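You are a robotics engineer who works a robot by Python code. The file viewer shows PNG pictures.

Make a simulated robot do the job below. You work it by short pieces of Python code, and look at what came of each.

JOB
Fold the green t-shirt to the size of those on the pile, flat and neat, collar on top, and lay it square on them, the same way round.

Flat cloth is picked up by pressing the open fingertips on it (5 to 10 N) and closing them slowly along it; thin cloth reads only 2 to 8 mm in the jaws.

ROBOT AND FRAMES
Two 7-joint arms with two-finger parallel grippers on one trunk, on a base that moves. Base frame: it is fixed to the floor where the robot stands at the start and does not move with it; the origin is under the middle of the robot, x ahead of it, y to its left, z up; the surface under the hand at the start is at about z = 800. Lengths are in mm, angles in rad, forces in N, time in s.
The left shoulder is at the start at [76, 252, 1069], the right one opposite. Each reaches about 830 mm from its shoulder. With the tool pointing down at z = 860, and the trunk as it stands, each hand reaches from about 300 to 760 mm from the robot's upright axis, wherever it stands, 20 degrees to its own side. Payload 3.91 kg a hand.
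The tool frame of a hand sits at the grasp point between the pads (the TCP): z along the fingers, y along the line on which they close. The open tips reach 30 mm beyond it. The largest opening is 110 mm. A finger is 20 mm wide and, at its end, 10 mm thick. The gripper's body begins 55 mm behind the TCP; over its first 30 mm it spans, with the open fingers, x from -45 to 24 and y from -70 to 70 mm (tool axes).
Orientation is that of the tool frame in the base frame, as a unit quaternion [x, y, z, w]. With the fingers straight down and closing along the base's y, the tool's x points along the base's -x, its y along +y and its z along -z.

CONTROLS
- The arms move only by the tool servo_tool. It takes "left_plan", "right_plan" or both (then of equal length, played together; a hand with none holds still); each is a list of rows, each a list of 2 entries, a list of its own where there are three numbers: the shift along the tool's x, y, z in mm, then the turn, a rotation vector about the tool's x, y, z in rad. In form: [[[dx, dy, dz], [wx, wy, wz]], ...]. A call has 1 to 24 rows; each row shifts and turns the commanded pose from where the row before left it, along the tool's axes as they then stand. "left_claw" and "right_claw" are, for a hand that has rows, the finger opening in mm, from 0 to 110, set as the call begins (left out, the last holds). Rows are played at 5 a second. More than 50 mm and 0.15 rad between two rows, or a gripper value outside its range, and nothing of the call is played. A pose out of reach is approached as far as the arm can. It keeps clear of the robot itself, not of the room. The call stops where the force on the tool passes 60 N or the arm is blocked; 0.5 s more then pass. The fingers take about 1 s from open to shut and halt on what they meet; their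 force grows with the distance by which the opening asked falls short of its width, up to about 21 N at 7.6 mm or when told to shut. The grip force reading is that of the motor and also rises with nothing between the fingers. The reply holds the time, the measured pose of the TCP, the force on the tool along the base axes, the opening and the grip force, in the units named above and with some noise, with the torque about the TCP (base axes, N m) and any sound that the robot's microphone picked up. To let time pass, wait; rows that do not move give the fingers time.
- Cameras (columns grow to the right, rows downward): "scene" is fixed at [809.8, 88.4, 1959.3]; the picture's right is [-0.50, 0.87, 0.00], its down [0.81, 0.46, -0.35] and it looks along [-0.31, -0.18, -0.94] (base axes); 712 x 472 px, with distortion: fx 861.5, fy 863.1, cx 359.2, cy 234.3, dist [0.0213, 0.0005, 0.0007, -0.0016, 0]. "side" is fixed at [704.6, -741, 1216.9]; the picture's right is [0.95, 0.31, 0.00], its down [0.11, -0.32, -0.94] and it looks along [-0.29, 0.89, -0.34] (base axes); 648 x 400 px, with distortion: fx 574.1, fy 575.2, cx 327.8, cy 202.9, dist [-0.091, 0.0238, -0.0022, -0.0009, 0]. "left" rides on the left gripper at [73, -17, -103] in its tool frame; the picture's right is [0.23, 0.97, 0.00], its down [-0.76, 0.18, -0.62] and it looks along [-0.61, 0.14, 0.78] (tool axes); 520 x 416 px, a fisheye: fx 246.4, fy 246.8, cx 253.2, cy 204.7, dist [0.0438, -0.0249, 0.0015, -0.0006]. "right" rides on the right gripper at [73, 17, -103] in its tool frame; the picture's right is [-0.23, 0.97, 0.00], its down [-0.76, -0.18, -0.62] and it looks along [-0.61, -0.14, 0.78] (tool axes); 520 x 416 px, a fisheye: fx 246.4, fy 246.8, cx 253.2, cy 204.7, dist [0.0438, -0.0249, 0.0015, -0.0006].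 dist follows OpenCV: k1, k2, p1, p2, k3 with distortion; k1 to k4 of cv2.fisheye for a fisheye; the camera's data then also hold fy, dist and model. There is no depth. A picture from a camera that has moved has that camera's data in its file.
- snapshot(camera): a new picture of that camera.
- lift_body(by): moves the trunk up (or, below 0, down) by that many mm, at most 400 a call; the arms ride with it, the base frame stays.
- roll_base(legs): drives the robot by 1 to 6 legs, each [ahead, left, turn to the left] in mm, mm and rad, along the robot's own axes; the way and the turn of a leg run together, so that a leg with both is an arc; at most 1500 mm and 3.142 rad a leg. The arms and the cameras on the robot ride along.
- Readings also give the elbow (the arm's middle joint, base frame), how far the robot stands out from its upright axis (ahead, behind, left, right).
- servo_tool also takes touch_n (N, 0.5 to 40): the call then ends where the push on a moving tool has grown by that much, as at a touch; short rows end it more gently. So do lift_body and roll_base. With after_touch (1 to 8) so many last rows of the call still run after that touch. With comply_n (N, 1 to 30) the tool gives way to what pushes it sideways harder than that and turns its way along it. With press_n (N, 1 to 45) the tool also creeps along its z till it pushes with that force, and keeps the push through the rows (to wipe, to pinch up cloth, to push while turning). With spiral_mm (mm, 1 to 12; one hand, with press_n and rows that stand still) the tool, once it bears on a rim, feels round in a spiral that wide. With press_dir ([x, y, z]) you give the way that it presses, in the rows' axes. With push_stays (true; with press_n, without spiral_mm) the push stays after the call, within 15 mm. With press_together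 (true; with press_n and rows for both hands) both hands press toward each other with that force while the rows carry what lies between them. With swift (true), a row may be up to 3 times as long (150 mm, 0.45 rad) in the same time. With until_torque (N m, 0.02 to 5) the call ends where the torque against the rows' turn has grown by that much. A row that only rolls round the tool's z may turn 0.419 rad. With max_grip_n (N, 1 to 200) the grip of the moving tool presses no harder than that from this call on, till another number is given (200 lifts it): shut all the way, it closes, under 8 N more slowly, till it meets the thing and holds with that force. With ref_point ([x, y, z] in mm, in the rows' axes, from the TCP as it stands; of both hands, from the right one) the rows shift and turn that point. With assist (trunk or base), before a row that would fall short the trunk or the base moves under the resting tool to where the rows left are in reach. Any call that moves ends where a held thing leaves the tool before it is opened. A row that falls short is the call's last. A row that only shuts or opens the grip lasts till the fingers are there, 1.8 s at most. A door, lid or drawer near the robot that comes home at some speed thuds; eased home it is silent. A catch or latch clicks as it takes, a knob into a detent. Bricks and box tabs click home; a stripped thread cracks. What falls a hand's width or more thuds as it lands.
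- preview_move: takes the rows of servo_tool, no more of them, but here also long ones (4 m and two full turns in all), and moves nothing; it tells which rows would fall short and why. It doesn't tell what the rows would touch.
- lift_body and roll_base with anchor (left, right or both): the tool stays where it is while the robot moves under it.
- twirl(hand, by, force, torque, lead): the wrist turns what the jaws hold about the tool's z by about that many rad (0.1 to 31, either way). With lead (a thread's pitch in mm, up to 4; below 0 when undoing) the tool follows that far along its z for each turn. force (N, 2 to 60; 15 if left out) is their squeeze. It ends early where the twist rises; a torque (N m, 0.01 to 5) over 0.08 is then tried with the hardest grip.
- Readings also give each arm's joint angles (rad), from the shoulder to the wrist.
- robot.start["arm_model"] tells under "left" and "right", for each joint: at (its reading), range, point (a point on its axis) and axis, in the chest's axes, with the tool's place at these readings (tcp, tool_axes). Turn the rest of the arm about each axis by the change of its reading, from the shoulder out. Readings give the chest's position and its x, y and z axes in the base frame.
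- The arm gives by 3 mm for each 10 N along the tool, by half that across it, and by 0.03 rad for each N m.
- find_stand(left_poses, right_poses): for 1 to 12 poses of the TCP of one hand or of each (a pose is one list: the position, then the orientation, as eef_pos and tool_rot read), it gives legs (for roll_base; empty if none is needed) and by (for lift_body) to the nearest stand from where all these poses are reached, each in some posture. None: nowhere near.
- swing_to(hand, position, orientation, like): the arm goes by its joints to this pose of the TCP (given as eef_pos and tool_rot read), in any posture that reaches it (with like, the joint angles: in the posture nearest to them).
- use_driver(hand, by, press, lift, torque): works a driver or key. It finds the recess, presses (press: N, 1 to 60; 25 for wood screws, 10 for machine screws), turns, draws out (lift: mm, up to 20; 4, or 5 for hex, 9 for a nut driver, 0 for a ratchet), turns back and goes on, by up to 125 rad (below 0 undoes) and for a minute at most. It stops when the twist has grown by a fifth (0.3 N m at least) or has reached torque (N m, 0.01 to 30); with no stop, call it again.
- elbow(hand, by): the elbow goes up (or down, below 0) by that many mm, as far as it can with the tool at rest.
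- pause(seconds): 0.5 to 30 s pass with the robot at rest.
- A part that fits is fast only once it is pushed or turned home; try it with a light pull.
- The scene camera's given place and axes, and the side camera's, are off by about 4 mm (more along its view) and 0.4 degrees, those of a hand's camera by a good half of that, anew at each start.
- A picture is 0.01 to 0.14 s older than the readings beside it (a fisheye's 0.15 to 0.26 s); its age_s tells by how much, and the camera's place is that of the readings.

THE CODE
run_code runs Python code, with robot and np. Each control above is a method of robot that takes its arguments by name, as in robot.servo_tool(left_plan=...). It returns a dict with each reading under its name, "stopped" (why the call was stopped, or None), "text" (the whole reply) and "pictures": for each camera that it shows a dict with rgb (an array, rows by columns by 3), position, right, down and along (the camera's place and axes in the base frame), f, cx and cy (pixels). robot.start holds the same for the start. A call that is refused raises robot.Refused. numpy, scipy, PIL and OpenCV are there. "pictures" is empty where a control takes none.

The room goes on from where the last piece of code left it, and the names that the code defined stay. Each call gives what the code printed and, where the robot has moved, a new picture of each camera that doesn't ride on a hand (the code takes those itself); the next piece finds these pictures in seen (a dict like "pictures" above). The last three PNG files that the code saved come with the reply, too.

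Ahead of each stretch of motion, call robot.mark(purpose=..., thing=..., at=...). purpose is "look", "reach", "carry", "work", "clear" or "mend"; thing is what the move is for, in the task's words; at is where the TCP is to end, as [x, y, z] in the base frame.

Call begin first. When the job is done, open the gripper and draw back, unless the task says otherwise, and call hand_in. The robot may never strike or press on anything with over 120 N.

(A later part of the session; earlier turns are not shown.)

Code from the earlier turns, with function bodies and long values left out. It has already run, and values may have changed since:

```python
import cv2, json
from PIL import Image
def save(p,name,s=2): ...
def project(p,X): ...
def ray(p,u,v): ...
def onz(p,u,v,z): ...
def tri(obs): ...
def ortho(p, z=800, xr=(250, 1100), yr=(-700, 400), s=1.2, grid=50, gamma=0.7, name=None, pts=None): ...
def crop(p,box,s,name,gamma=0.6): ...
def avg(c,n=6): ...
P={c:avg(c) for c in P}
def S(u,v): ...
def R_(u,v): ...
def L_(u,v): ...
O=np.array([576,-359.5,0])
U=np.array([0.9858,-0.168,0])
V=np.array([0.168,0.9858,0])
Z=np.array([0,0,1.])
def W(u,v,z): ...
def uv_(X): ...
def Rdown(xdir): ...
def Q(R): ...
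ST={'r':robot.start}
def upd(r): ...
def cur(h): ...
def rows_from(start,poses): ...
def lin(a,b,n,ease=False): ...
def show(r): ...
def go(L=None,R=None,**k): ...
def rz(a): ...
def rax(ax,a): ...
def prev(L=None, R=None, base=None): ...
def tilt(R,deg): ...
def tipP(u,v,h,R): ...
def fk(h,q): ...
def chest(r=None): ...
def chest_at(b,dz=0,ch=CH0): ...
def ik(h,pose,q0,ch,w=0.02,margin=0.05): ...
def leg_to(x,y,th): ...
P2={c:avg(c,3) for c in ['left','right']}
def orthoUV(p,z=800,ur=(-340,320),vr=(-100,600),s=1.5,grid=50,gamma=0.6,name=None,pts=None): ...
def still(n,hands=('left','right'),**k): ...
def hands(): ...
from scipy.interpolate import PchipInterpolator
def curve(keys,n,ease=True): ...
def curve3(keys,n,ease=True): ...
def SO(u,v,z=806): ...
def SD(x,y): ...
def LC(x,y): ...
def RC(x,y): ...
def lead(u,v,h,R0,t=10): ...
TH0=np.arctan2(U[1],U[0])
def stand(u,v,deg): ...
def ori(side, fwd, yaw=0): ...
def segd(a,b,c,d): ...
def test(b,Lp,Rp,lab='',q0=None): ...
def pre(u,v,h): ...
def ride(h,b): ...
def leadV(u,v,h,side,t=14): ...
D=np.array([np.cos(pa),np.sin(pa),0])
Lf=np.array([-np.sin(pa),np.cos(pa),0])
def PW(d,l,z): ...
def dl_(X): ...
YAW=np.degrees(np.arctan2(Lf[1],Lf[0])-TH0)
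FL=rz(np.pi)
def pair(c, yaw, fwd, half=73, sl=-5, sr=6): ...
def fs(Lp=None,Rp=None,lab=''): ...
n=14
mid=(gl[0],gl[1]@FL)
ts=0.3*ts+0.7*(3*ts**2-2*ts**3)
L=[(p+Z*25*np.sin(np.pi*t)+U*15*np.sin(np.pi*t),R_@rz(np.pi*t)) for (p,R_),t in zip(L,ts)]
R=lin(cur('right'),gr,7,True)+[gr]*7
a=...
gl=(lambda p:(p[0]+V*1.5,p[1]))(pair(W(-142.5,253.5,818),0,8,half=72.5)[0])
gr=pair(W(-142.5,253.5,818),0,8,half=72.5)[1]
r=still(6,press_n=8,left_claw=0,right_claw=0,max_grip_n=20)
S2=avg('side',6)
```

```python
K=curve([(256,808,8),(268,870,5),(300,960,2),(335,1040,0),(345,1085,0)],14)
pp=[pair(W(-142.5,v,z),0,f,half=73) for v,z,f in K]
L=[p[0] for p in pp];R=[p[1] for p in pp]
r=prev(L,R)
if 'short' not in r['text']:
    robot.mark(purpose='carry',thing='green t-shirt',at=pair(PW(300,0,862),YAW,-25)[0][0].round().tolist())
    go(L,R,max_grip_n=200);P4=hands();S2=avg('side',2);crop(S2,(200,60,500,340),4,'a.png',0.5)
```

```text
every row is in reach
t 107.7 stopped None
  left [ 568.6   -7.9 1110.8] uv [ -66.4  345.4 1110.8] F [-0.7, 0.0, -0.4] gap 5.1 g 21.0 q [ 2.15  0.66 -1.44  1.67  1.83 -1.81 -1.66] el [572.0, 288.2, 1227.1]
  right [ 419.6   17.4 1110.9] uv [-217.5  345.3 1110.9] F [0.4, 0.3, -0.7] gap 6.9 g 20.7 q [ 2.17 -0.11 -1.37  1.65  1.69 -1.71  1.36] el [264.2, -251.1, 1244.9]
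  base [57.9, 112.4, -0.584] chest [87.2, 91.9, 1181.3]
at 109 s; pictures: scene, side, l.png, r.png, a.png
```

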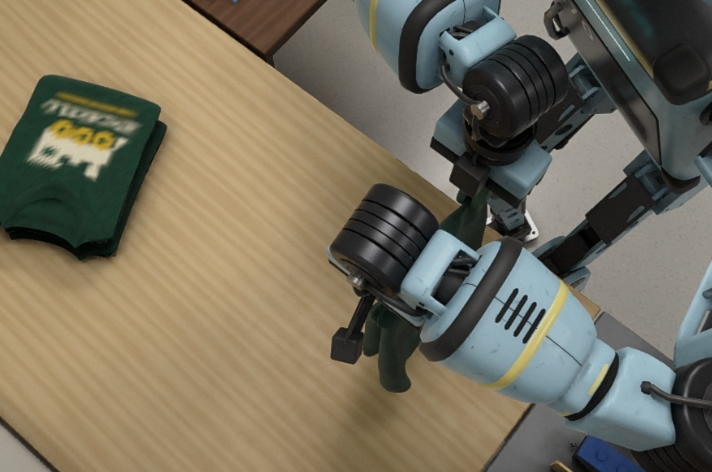

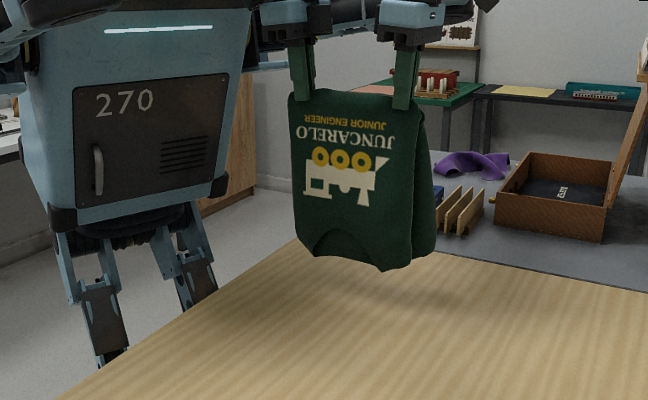

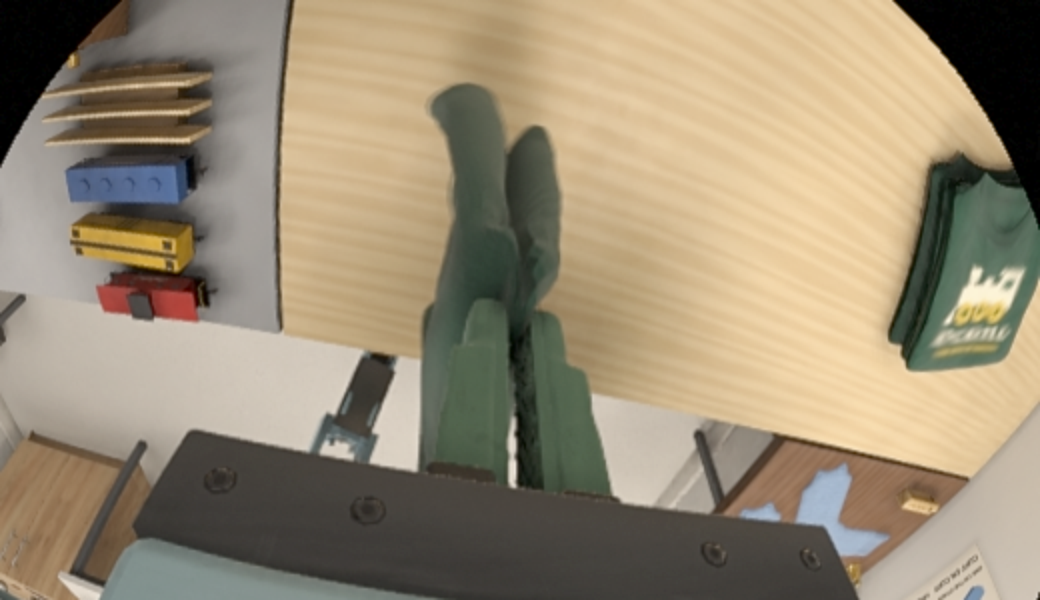

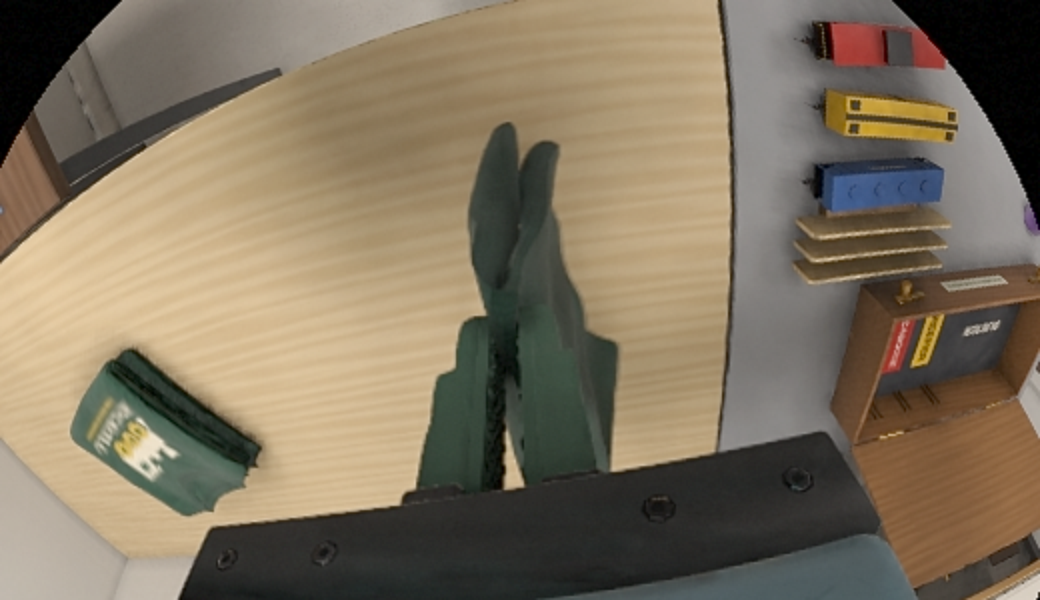

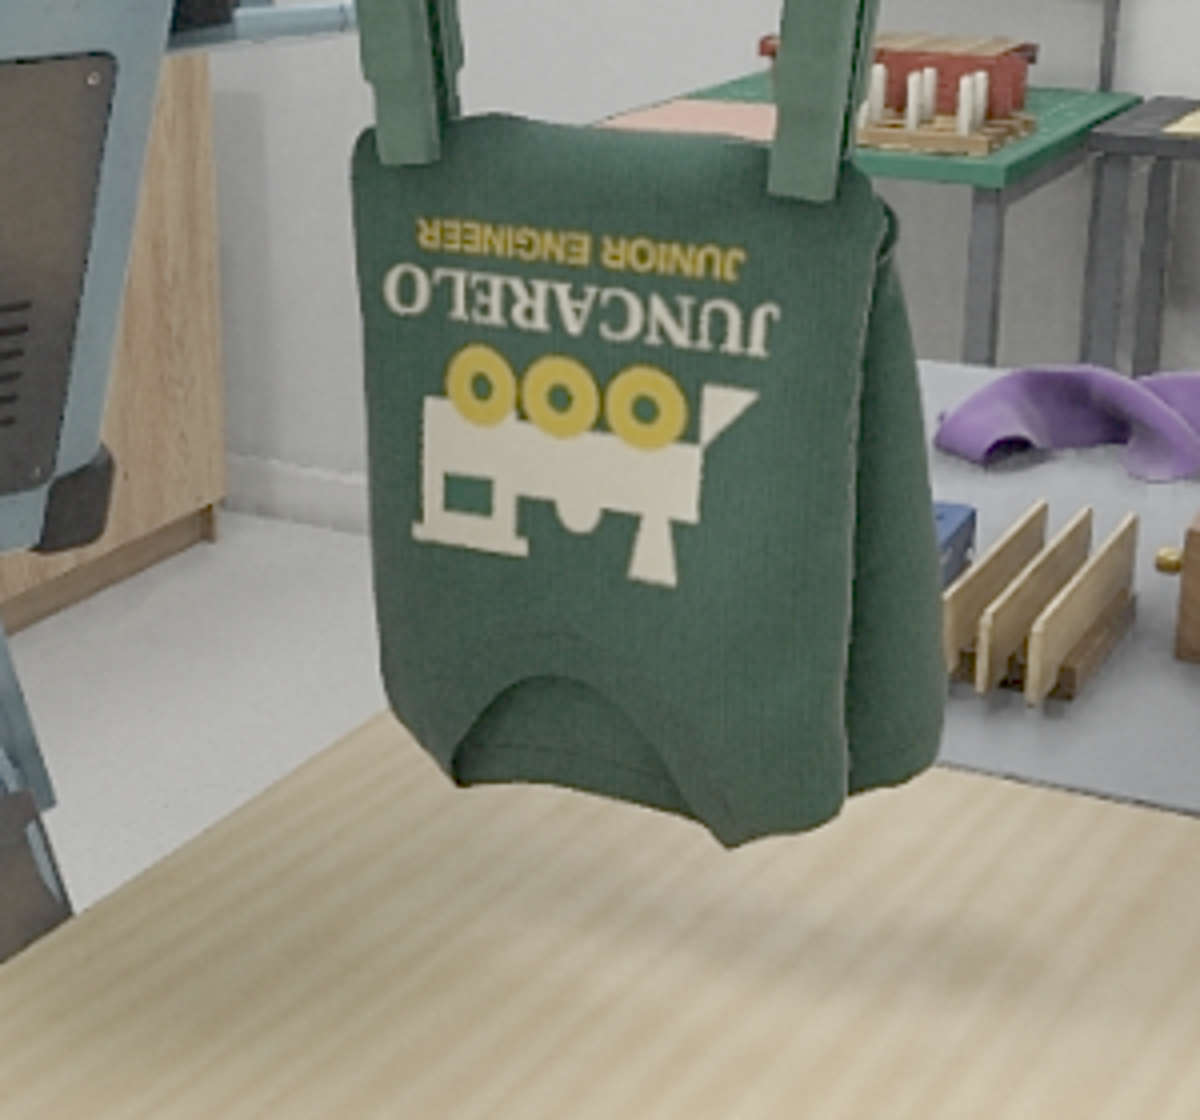

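```python
def onv(p,x,y,v):
    d=ray(p,x,y);t=(v-(p['position']-O)@V)/(d@V);return uv_(p['position']+t*d)
for nm,x,y,v in [('tipR',730,850,335),('tipL',457,785,335),('shoulder',843,810,335),('hem far',938,770,370),('finger',805,197,337),('crest',640,135,345),('edgeL',352,170,338),('edgeR',885,230,338)]:
    print(nm,onv(S2,200+x/4-.5,60+y/4-.5,v))
robot.mark(purpose='carry',thing='green t-shirt',at=pair(PW(300,0,862),YAW,-25)[0][0].round().tolist())
r=upd(robot.roll_base(legs=[leg_to(*stand(-505,142,-24))]));show(r)
print(uv_(r['robot x, y, heading'][:2]+[0]),np.degrees(r['robot x, y, heading'][2]-TH0))
P5=hands()
def orthoP(p,z=843,dr=(230,600),lr=(-180,180),s=2.5,gamma=0.5,grid=50):
    ds=np.arange(dr[1],dr[0],-1/s);ls=np.arange(lr[1],lr[0],-1/s);A,B=np.meshgrid(ds,ls,indexing='ij')
    X=A[...,None]*D+(B[...,None]-650)*Lf+z*Z;uv=project(p,X).astype(np.float32)
    im=cv2.remap(p['rgb'],uv[...,0],uv[...,1],cv2.INTER_CUBIC);im=(255*(im/255.)**gamma).astype(np.uint8);ov=im.copy()
    gd=range(int(np.ceil(dr[0]/grid))*grid,dr[1],grid);gl=range(int(np.ceil(lr[0]/grid))*grid,lr[1],grid)
    for x in gd: r_=int(round((dr[1]-x)*s));cv2.line(ov,(0,r_),(im.shape[1],r_),(255,255,255),1)
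    for y in gl: c=int(round((lr[1]-y)*s));cv2.line(ov,(c,0),(c,im.shape[0]),(255,255,255),1)
    im=cv2.addWeighted(ov,0.2,im,0.8,0)
    for x in gd: cv2.putText(im,str(x),(2,int(round((dr[1]-x)*s))-2),0,0.4,(255,40,40),1,cv2.LINE_AA)
    for y in gl: cv2.putText(im,str(y),(int(round((lr[1]-y)*s))+2,12),0,0.4,(255,40,40),1,cv2.LINE_AA)
    cv2.rectangle(im,(int((lr[1]-96)*s),int((dr[1]-529)*s)),(int((lr[1]+96)*s),int((dr[1]-282)*s)),(255,0,255),1)
    return im
a=[orthoP(p,s=1.9) for p in (P['scene'],P2['right'],P5['left'],P5['right'])]
Image.fromarray(np.vstack([np.hstack(a[:2]),np.hstack(a[2:])])).save('o.png')
```

```text
tipR [-86.5 335.  847.4]
tipL [-198.6  335.   848.7]
shoulder [-45.  335.  872.4]
hem far [-22.5 370.  878.2]
finger [ -69.4  337.  1082.8]
crest [-131.8  345.  1096.9]
edgeL [-240.8  338.  1077.5]
edgeR [ -42.3  338.  1074.6]
t 111.7 stopped None
  left [ 612.  -254.7 1110.9] uv [  17.9  109.4 1110.9] F [-0.6, 0.0, 0.0] gap 5.1 g 21.3 q [ 2.15  0.66 -1.44  1.67  1.83 -1.81 -1.66] el [616.1, 41.1, 1227.1]
  right [ 463.2 -229.5 1111. ] uv [-133.   109.2 1111. ] F [0.6, 0.3, -0.7] gap 6.9 g 20.9 q [ 2.17 -0.11 -1.37  1.65  1.69 -1.71  1.36] el [308.1, -498.1, 1245.0]
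  base [100.1, -136.9, -0.588] chest [130.5, -154.8, 1181.6]
[-506.5  139.5    0. ] -24.01848838973617
at 113 s; pictures: scene, side, l.png, r.png, o.png
```

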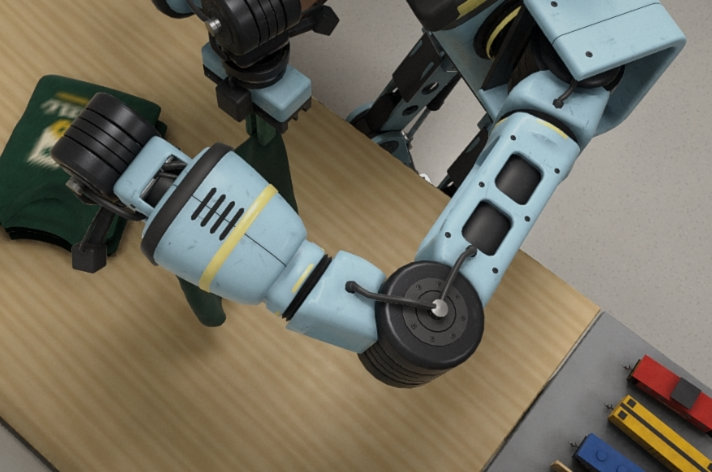

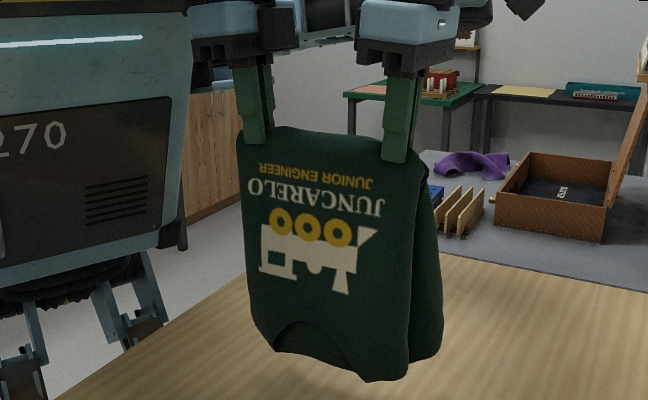

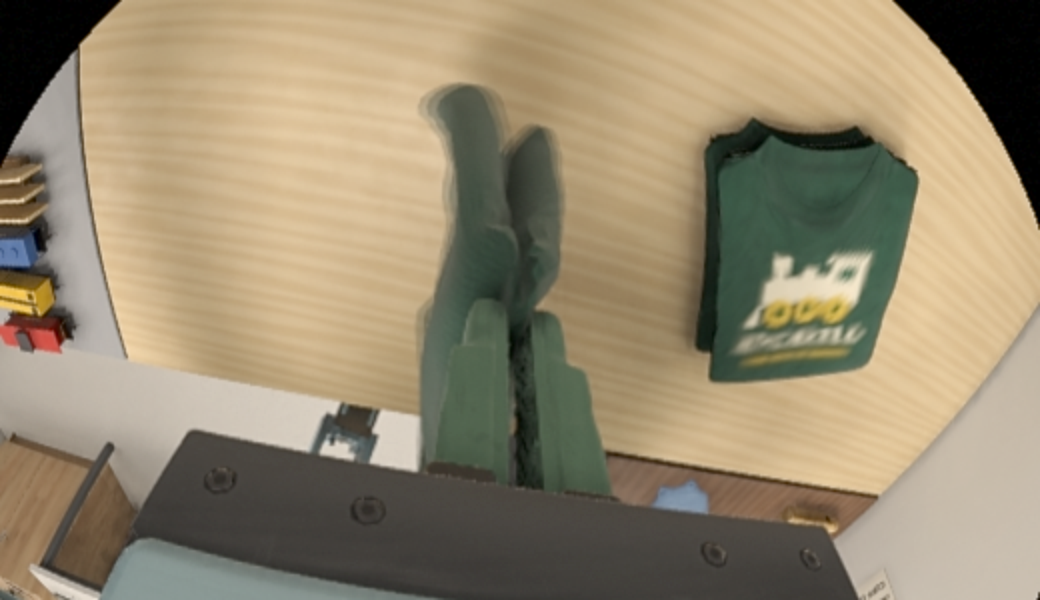

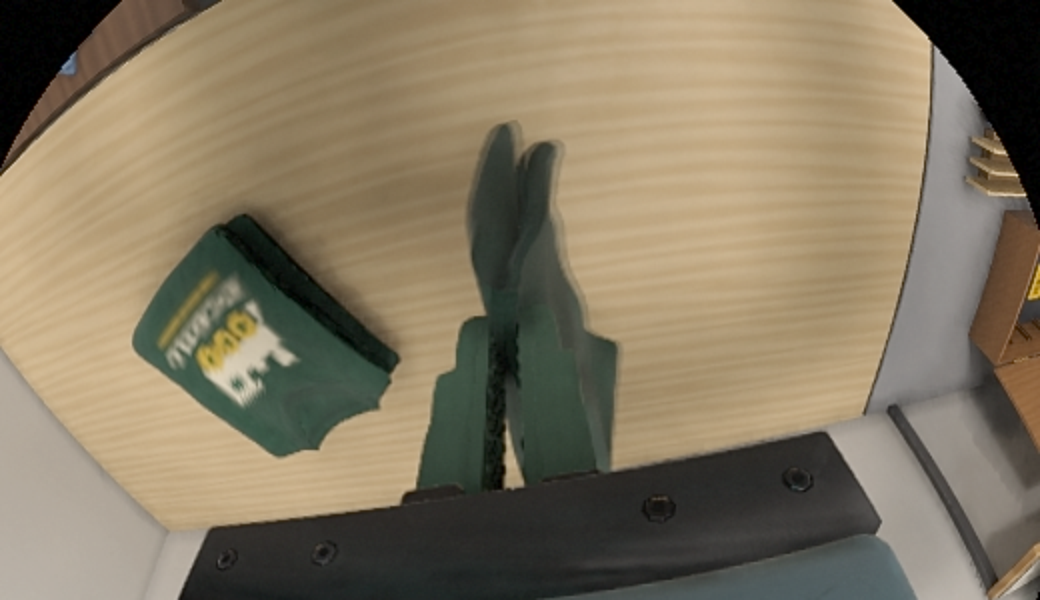

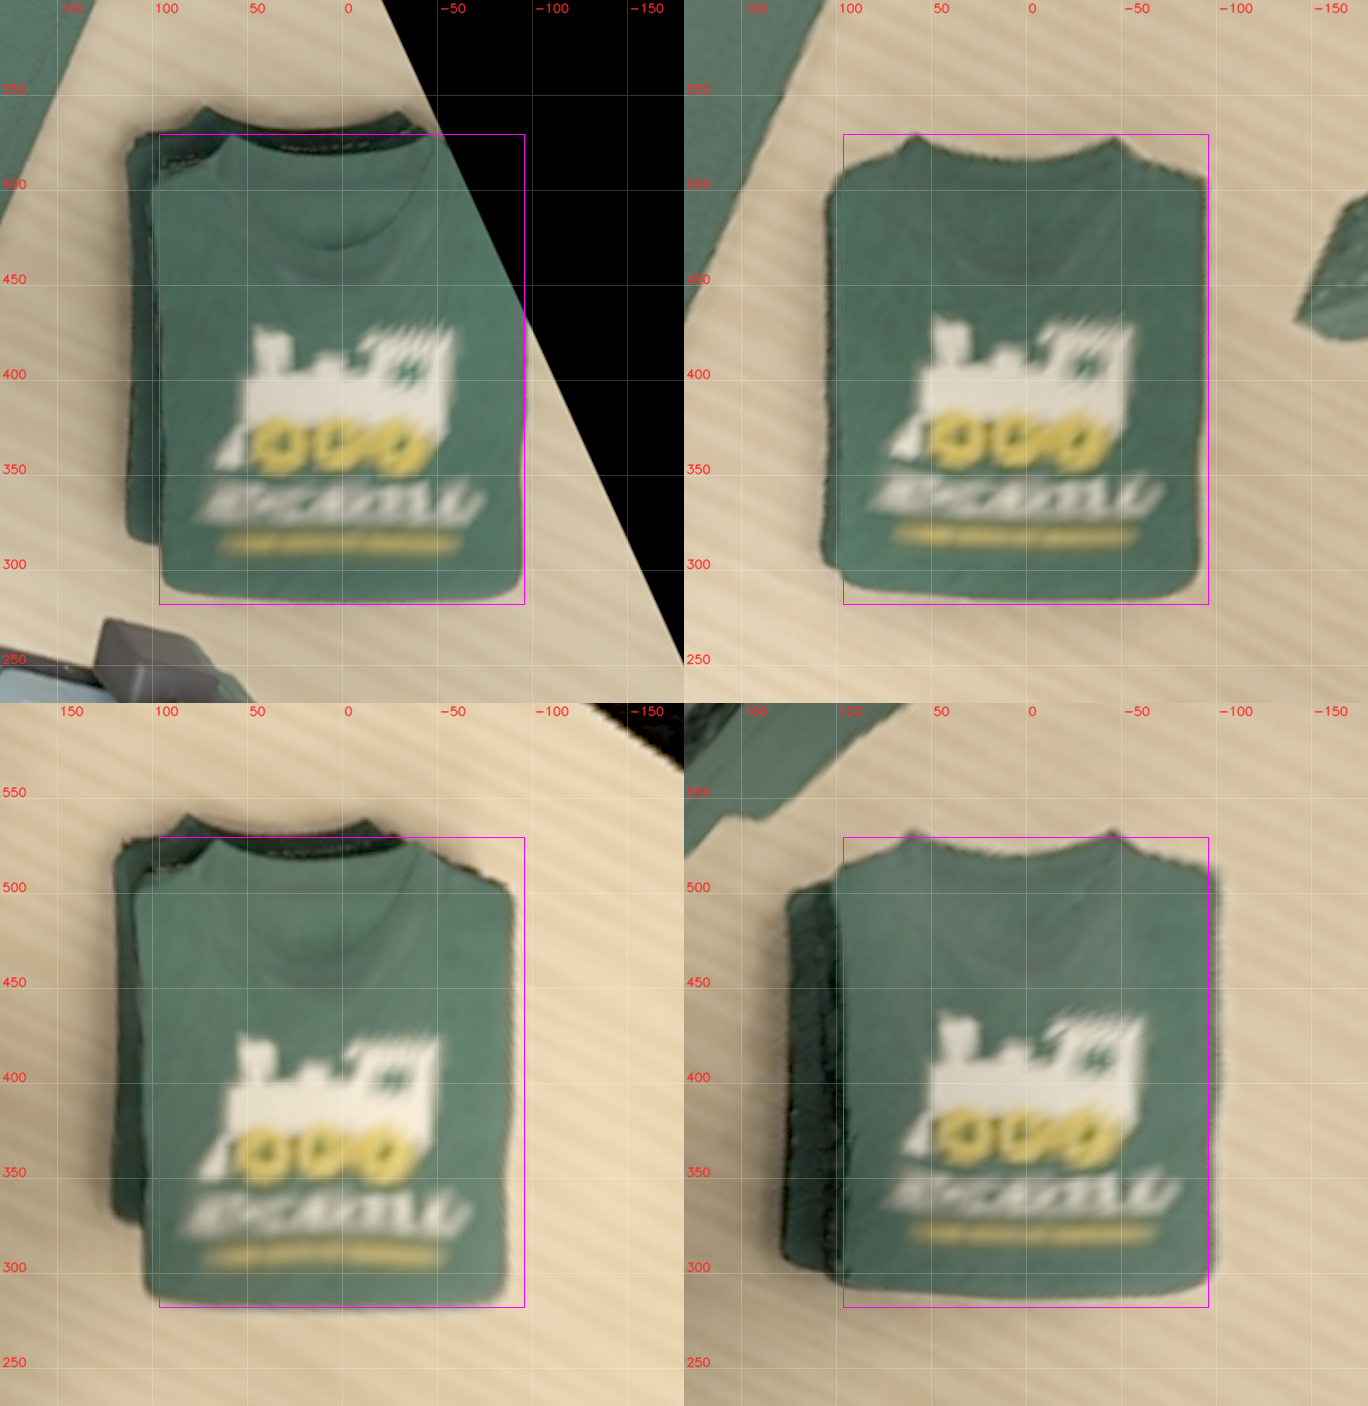

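```python
n=24;c0=W(-57.5,109.3,1081);c1=PW(570,4,1056)
ts=np.arange(1,n+1)/n;ts=0.4*ts+0.6*(3*ts**2-2*ts**3)
pp=[]
for t in ts:
    c=c0+(c1-c0)*t;c[2]=PchipInterpolator([0,0.3,0.75,1],[1081,1108,1105,1056])(t)
    y=YAW*min(1,t/0.9);f=-42*np.clip((t-0.25)/0.7,0,1)
    pp.append(pair(c,y,f,half=73,sl=-5,sr=6-3*t))
L=[p[0] for p in pp];R=[p[1] for p in pp]
print(max(np.linalg.norm(x[1]) for x in rows_from(cur('left'),L)+rows_from(cur('right'),R)))
r=prev(L,R)
if 'short' not in r['text']:
    robot.mark(purpose='carry',thing='green t-shirt',at=pair(PW(298,4,860),YAW,-25)[0][0].round().tolist())
    go(L,R);P4=hands()
```

```text
0.1315876163610871
every row is in reach
t 118.8 stopped None
  left [ 668.8 -425.9 1077.6] uv [ 102.6  -49.9 1077.6] F [0.6, -1.0, -0.1] gap 4.8 g 19.9 q [ 2.18  0.11 -1.75  1.29  1.1  -1.68  0.36] el [562.9, -132.0, 1238.0]
  right [ 703.4 -570.6 1078.1] uv [ 161.1 -186.7 1078.1] F [0.4, 2.6, -1.4] gap 6.3 g 20.9 q [ 1.92  0.1  -1.19  0.67  1.52 -1.08 -1.93] el [281.0, -564.0, 1170.1]
  base [100.2, -137.0, -0.588] chest [130.5, -155.1, 1182.0]
at 120 s; pictures: scene, side, l.png, r.png
```

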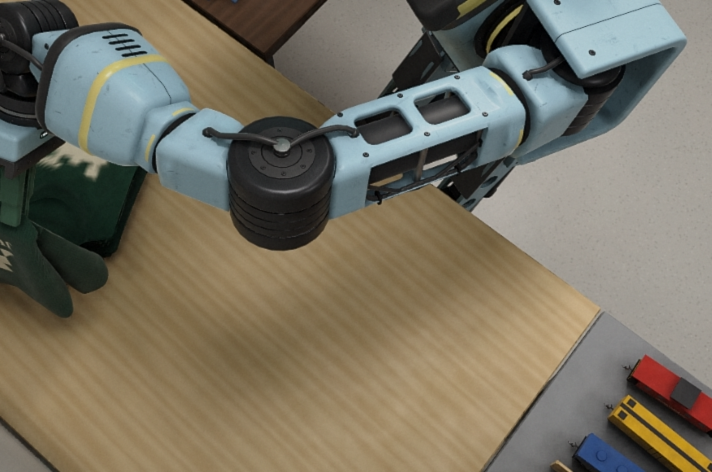

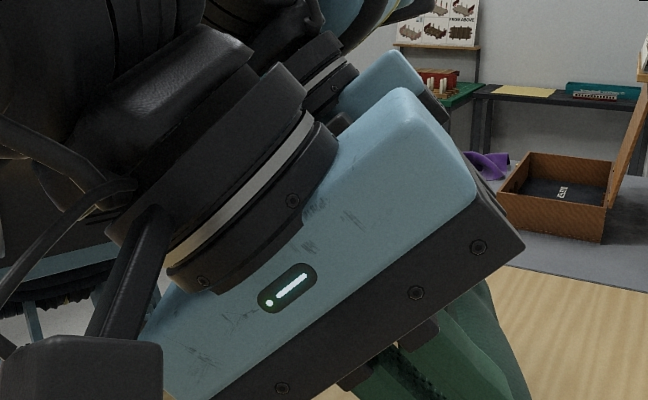

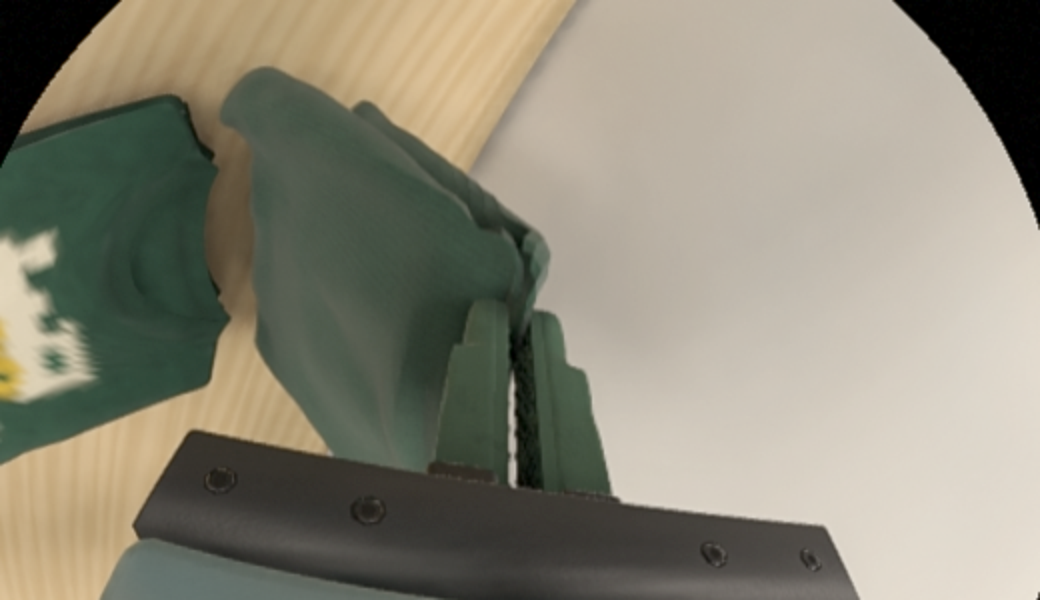

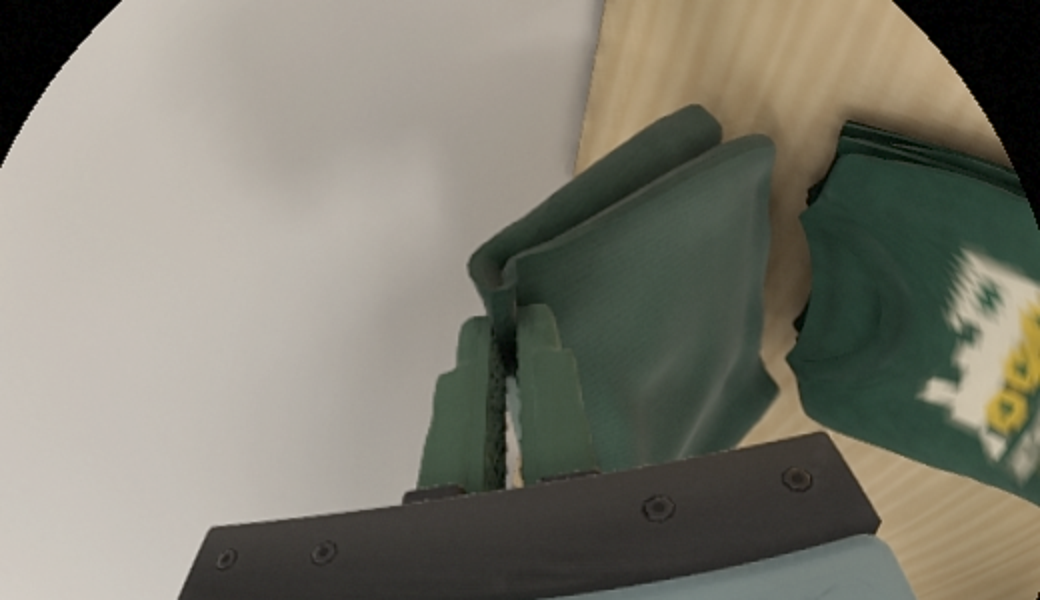

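```python
S1=avg('scene')
def H(h,x,y): return (P4[h],x/2-.5,y/2-.5)
for nm,o in [('hem L corner',[H('left',222,112),H('right',779,392),(S1,106,278)]),('hem R corner',[H('left',258,345),H('right',770,143)]),('pile tipL',[H('left',216,165),H('right',787,358)]),('pile tipR',[H('left',230,320),H('right',800,216)]),('collar corner L',[H('left',362,103),(S1,69,316)]),('pile shL',[H('left',180,110),H('right',805,413)]),('pile shR',[H('left',210,382),H('right',840,157)])]:
    X,e=tri(o);print(nm,dl_(X),e)
crop(S1,(0,120,200,340),5,'a.png',0.5);
```

```text
hem L corner [540.7 106.6 832.5] [array([ 3.2, -8.8]), array([-5. , -6.3]), array([  0.6, -11.3])]
hem R corner [549.7 -74.9 838.6] [array([-0.6,  0.1]), array([-0.8, -0.1])]
pile tipL [527.7  69.4 849.3] [array([-1.6,  0.2]), array([-1.3, -0.2])]
pile tipR [527.9 -36.5 852.2] [array([-1. ,  0.2]), array([-1.2, -0.2])]
collar corner L [621.7  95.7 849.9] [array([0.8, 2.7]), array([2.9, 0.2])]
pile shL [506.3 106.2 857.1] [array([-2.4,  0.3]), array([-1.6, -0.4])]
pile shR [505.1 -77.5 858.7] [array([-0.8,  0.2]), array([-1.1, -0.2])]
at 120 s; pictures: a.png
```

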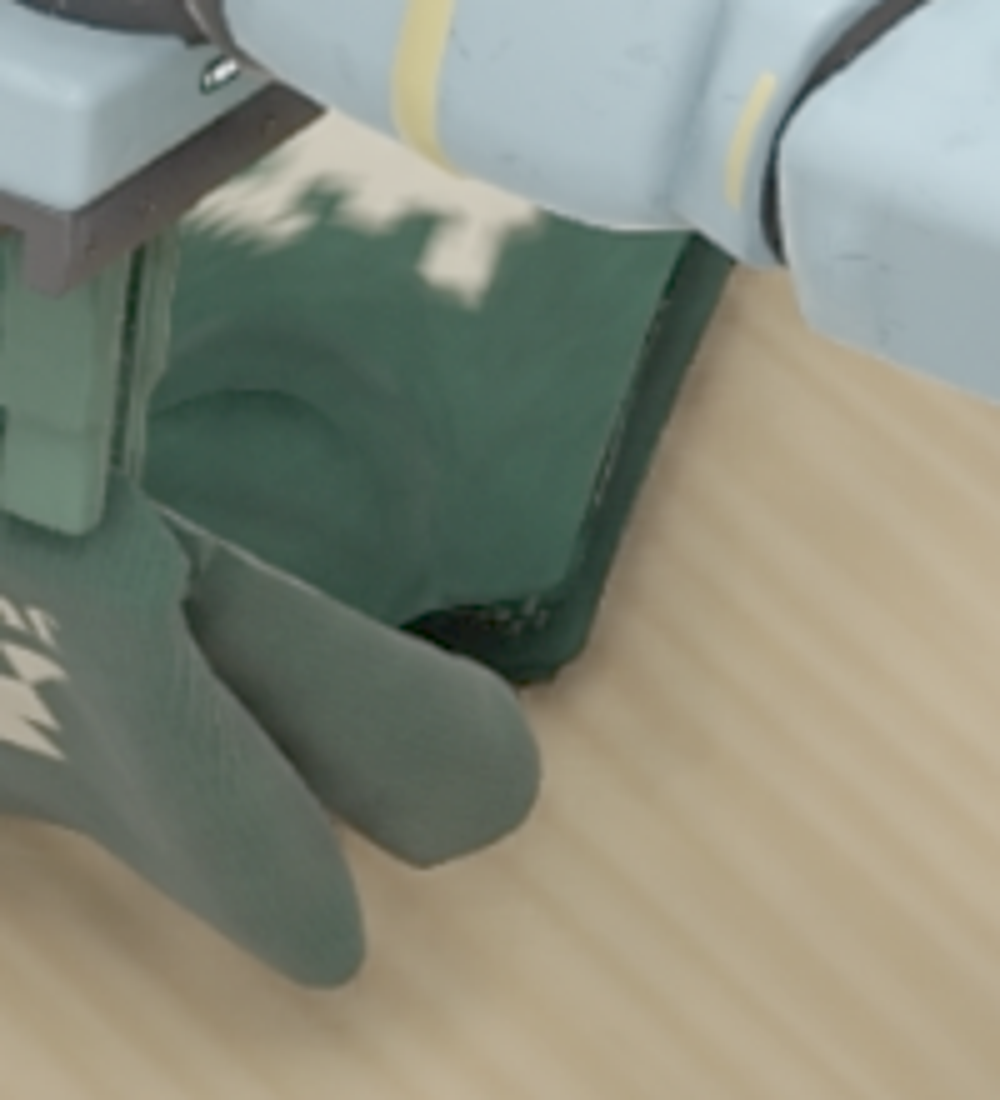

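```python
KEY=[(570,1056,-42,4),(525,1047,-40,7),(475,1016,-37,9),(410,958,-33,9),(365,918,-30,9)]
K=curve(KEY,14)
pp=[pair(PW(d,l,z),YAW,f,half=73,sl=-5,sr=3) for d,z,f,l in K]
L=[p[0] for p in pp];R=[p[1] for p in pp]
r=prev(L,R)
if 'short' not in r['text']:
    go(L,R);P4=hands();S1=avg('scene');crop(S1,(0,60,240,300),4,'a.png',0.5)
```

```text
every row is in reach
t 123.0 stopped None
  left [ 473.3 -467.1  943.9] uv [ -83.2 -123.3  943.9] F [0.9, -1.0, -0.3] gap 4.8 g 21.1 q [ 1.95 -0.15 -1.75  1.4   1.16 -1.72  0.78] el [512.9, -201.0, 1160.9]
  right [ 507.6 -613.1  943.6] uv [ -24.8 -261.5  943.6] F [0.7, 1.9, -0.9] gap 6.3 g 20.8 q [ 1.69  0.73 -1.35  1.57  1.43 -1.08 -1.61] el [111.0, -685.1, 1103.9]
  base [100.1, -137.0, -0.588] chest [130.9, -155.5, 1180.5]
at 125 s; pictures: scene, side, l.png, r.png, a.png
```

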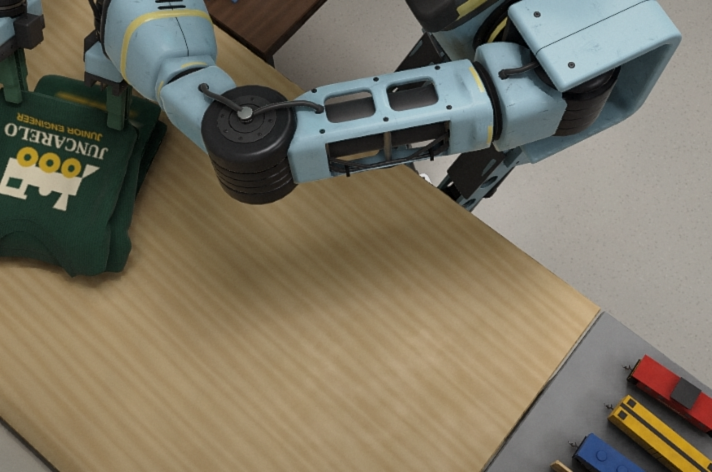

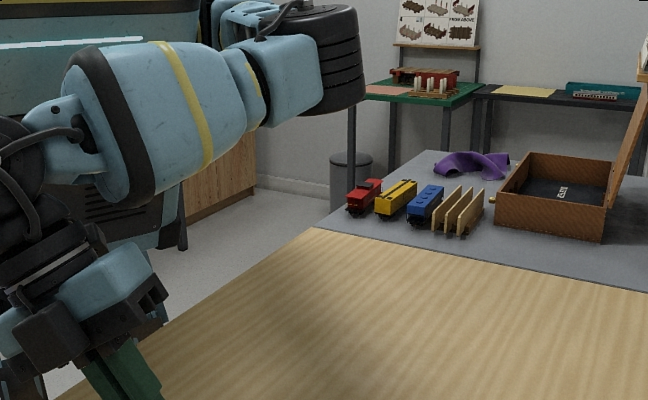

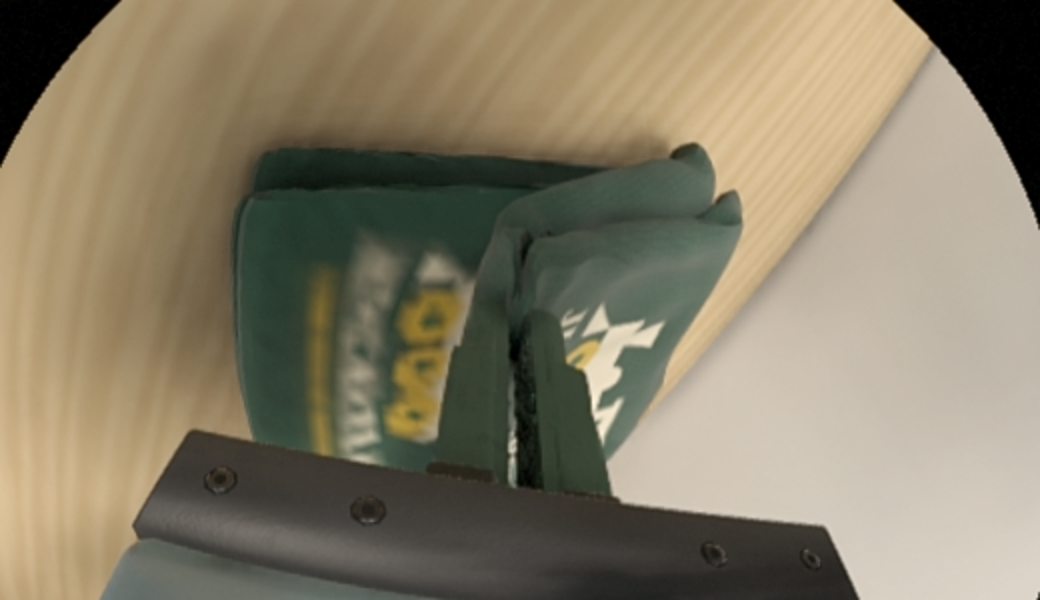

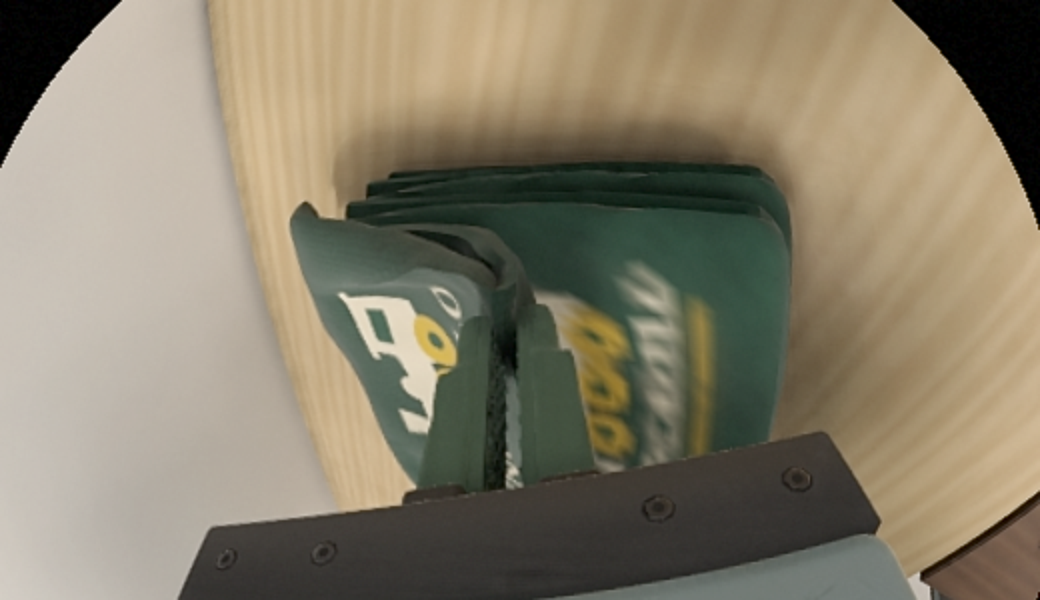

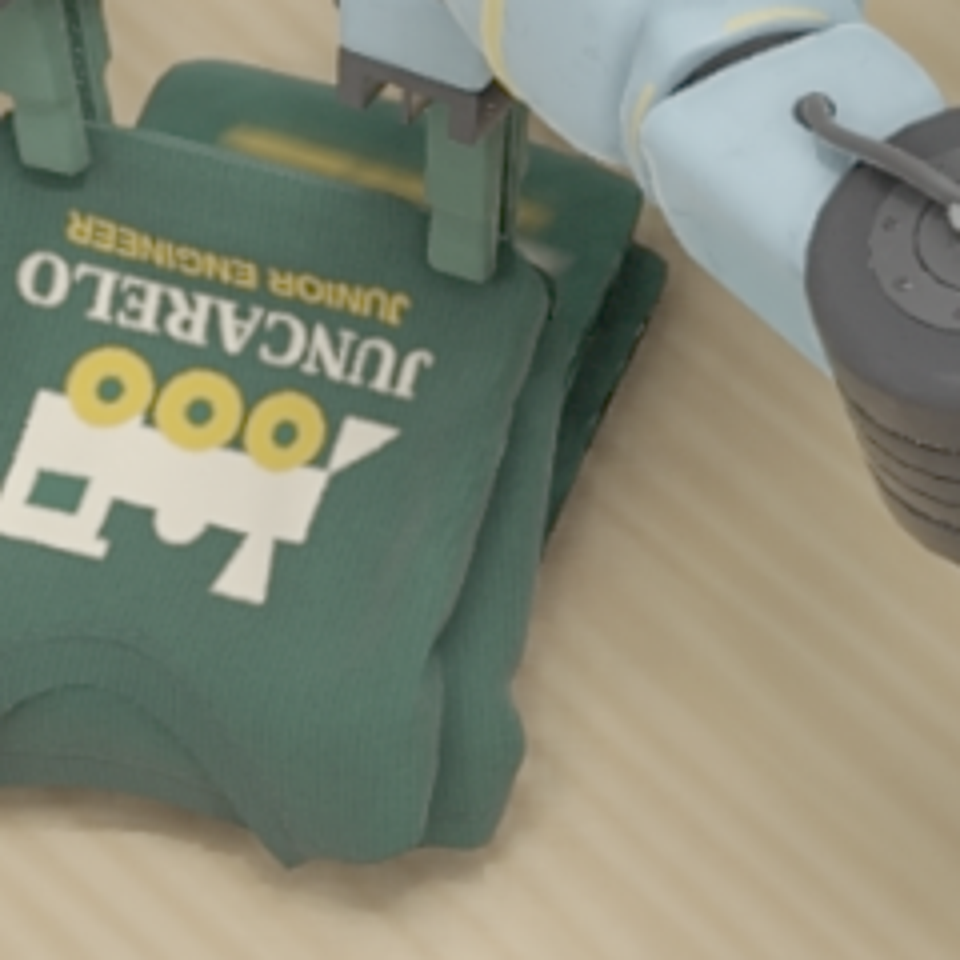

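```python
a=[orthoP(P4['left'],z=846,dr=(240,620),lr=(-20,160),s=2.6),orthoP(P4['right'],z=846,dr=(240,620),lr=(-150,30),s=2.6),orthoP(S1,z=862,dr=(240,620),lr=(-110,160),s=2.6)]
Image.fromarray(np.hstack(a)).save('o.png')
for h in ('left','right'):
    p,R_=cur(h);print(h,dl_(p+30*R_[:,2]),'cam',dl_(P4[h]['position']))
def S4(x,y): return (S1,x/4-.5,60+y/4-.5)
for nm,o in [('hem L',[H('left',694,143),S4(495,845)]),('shoulder L',[H('left',733,190),S4(418,850)]),('pile corner',[H('left',243,197),S4(640,188)]),('fingerL',[H('left',556,315),S4(487,282)])]:
    X,e=tri(o);print(nm,dl_(X),e)
```

```text
left [365.1  82.2 918. ] cam [ 287.4  166.5 1019.1]
right [364.2 -63.7 917.7] cam [ 284.5 -142.8 1020.9]
hem L [536.9 130.1 821.4] [array([-0.1,  2.7]), array([2.4, 0.5])]
shoulder L [552.7 115.  849.5] [array([-0.1,  1.7]), array([1.5, 0.5])]
pile corner [294.3  97.7 847.8] [array([0.5, 5.3]), array([2.5, 0.9])]
fingerL [377.4  89.6 923.8] [array([-0.4,  2.3]), array([0.9, 0.7])]
at 125 s; pictures: o.png
```

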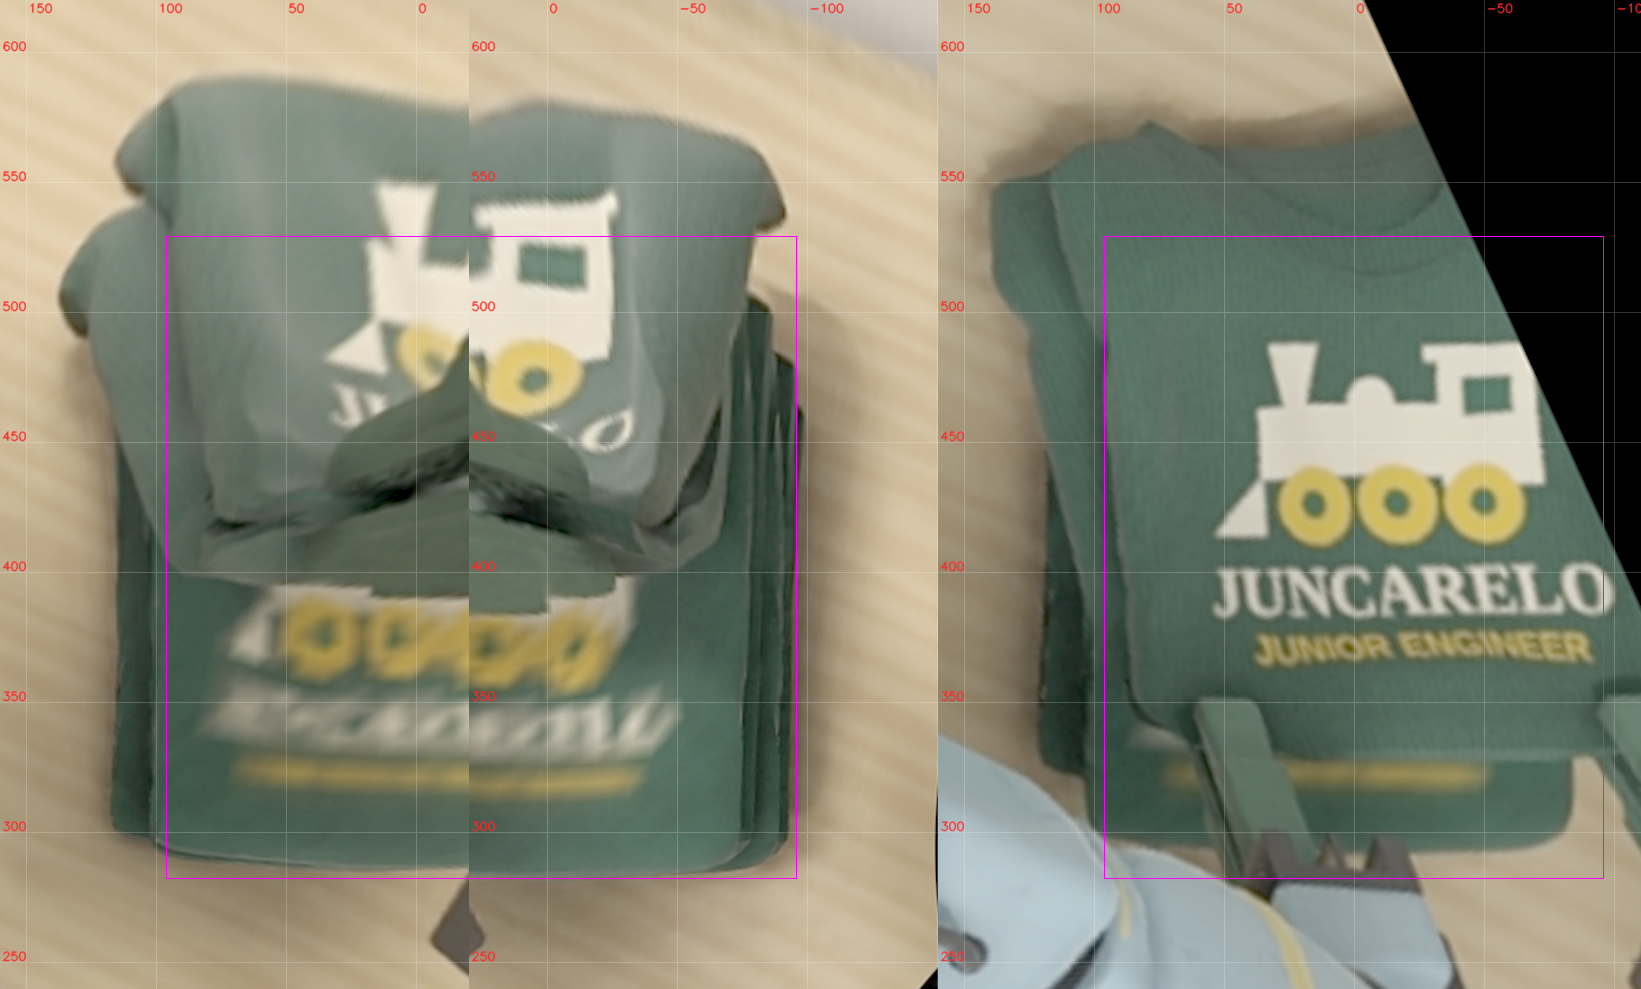

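```python
K=curve([(365,918,-30,9),(325,886,-29,9),(299,864,-28,9)],7)
pp=[pair(PW(d,l,z),YAW,f,half=73,sl=-5,sr=3) for d,z,f,l in K]
L=[p[0] for p in pp];R=[p[1] for p in pp]
r=prev(L,R)
if 'short' not in r['text']:
    go(L,R);P4=hands();S1=avg('scene');crop(S1,(0,60,240,300),4,'a.png',0.5)
```

```text
every row is in reach
t 130.8 stopped None
  left [ 411.2 -481.7  894.2] uv [-141.9 -148.2  894.2] F [5.7, -0.3, 10.1] gap 6.3 g 21.4 q [ 1.85 -0.29 -1.8   1.3   1.12 -1.69  0.88] el [472.0, -229.0, 1129.0]
  right [ 447.9 -627.8  895.4] uv [ -81.2 -286.   895.4] F [3.8, 3.4, 6.8] gap 7.5 g 20.9 q [ 1.58  0.88 -1.36  1.7   1.39 -1.   -1.64] el [56.0, -694.0, 1089.0]
  base [100.2, -136.9, -0.587] chest [130.7, -153.9, 1181.2]
at 133 s; pictures: scene, side, l.png, r.png, a.png
```

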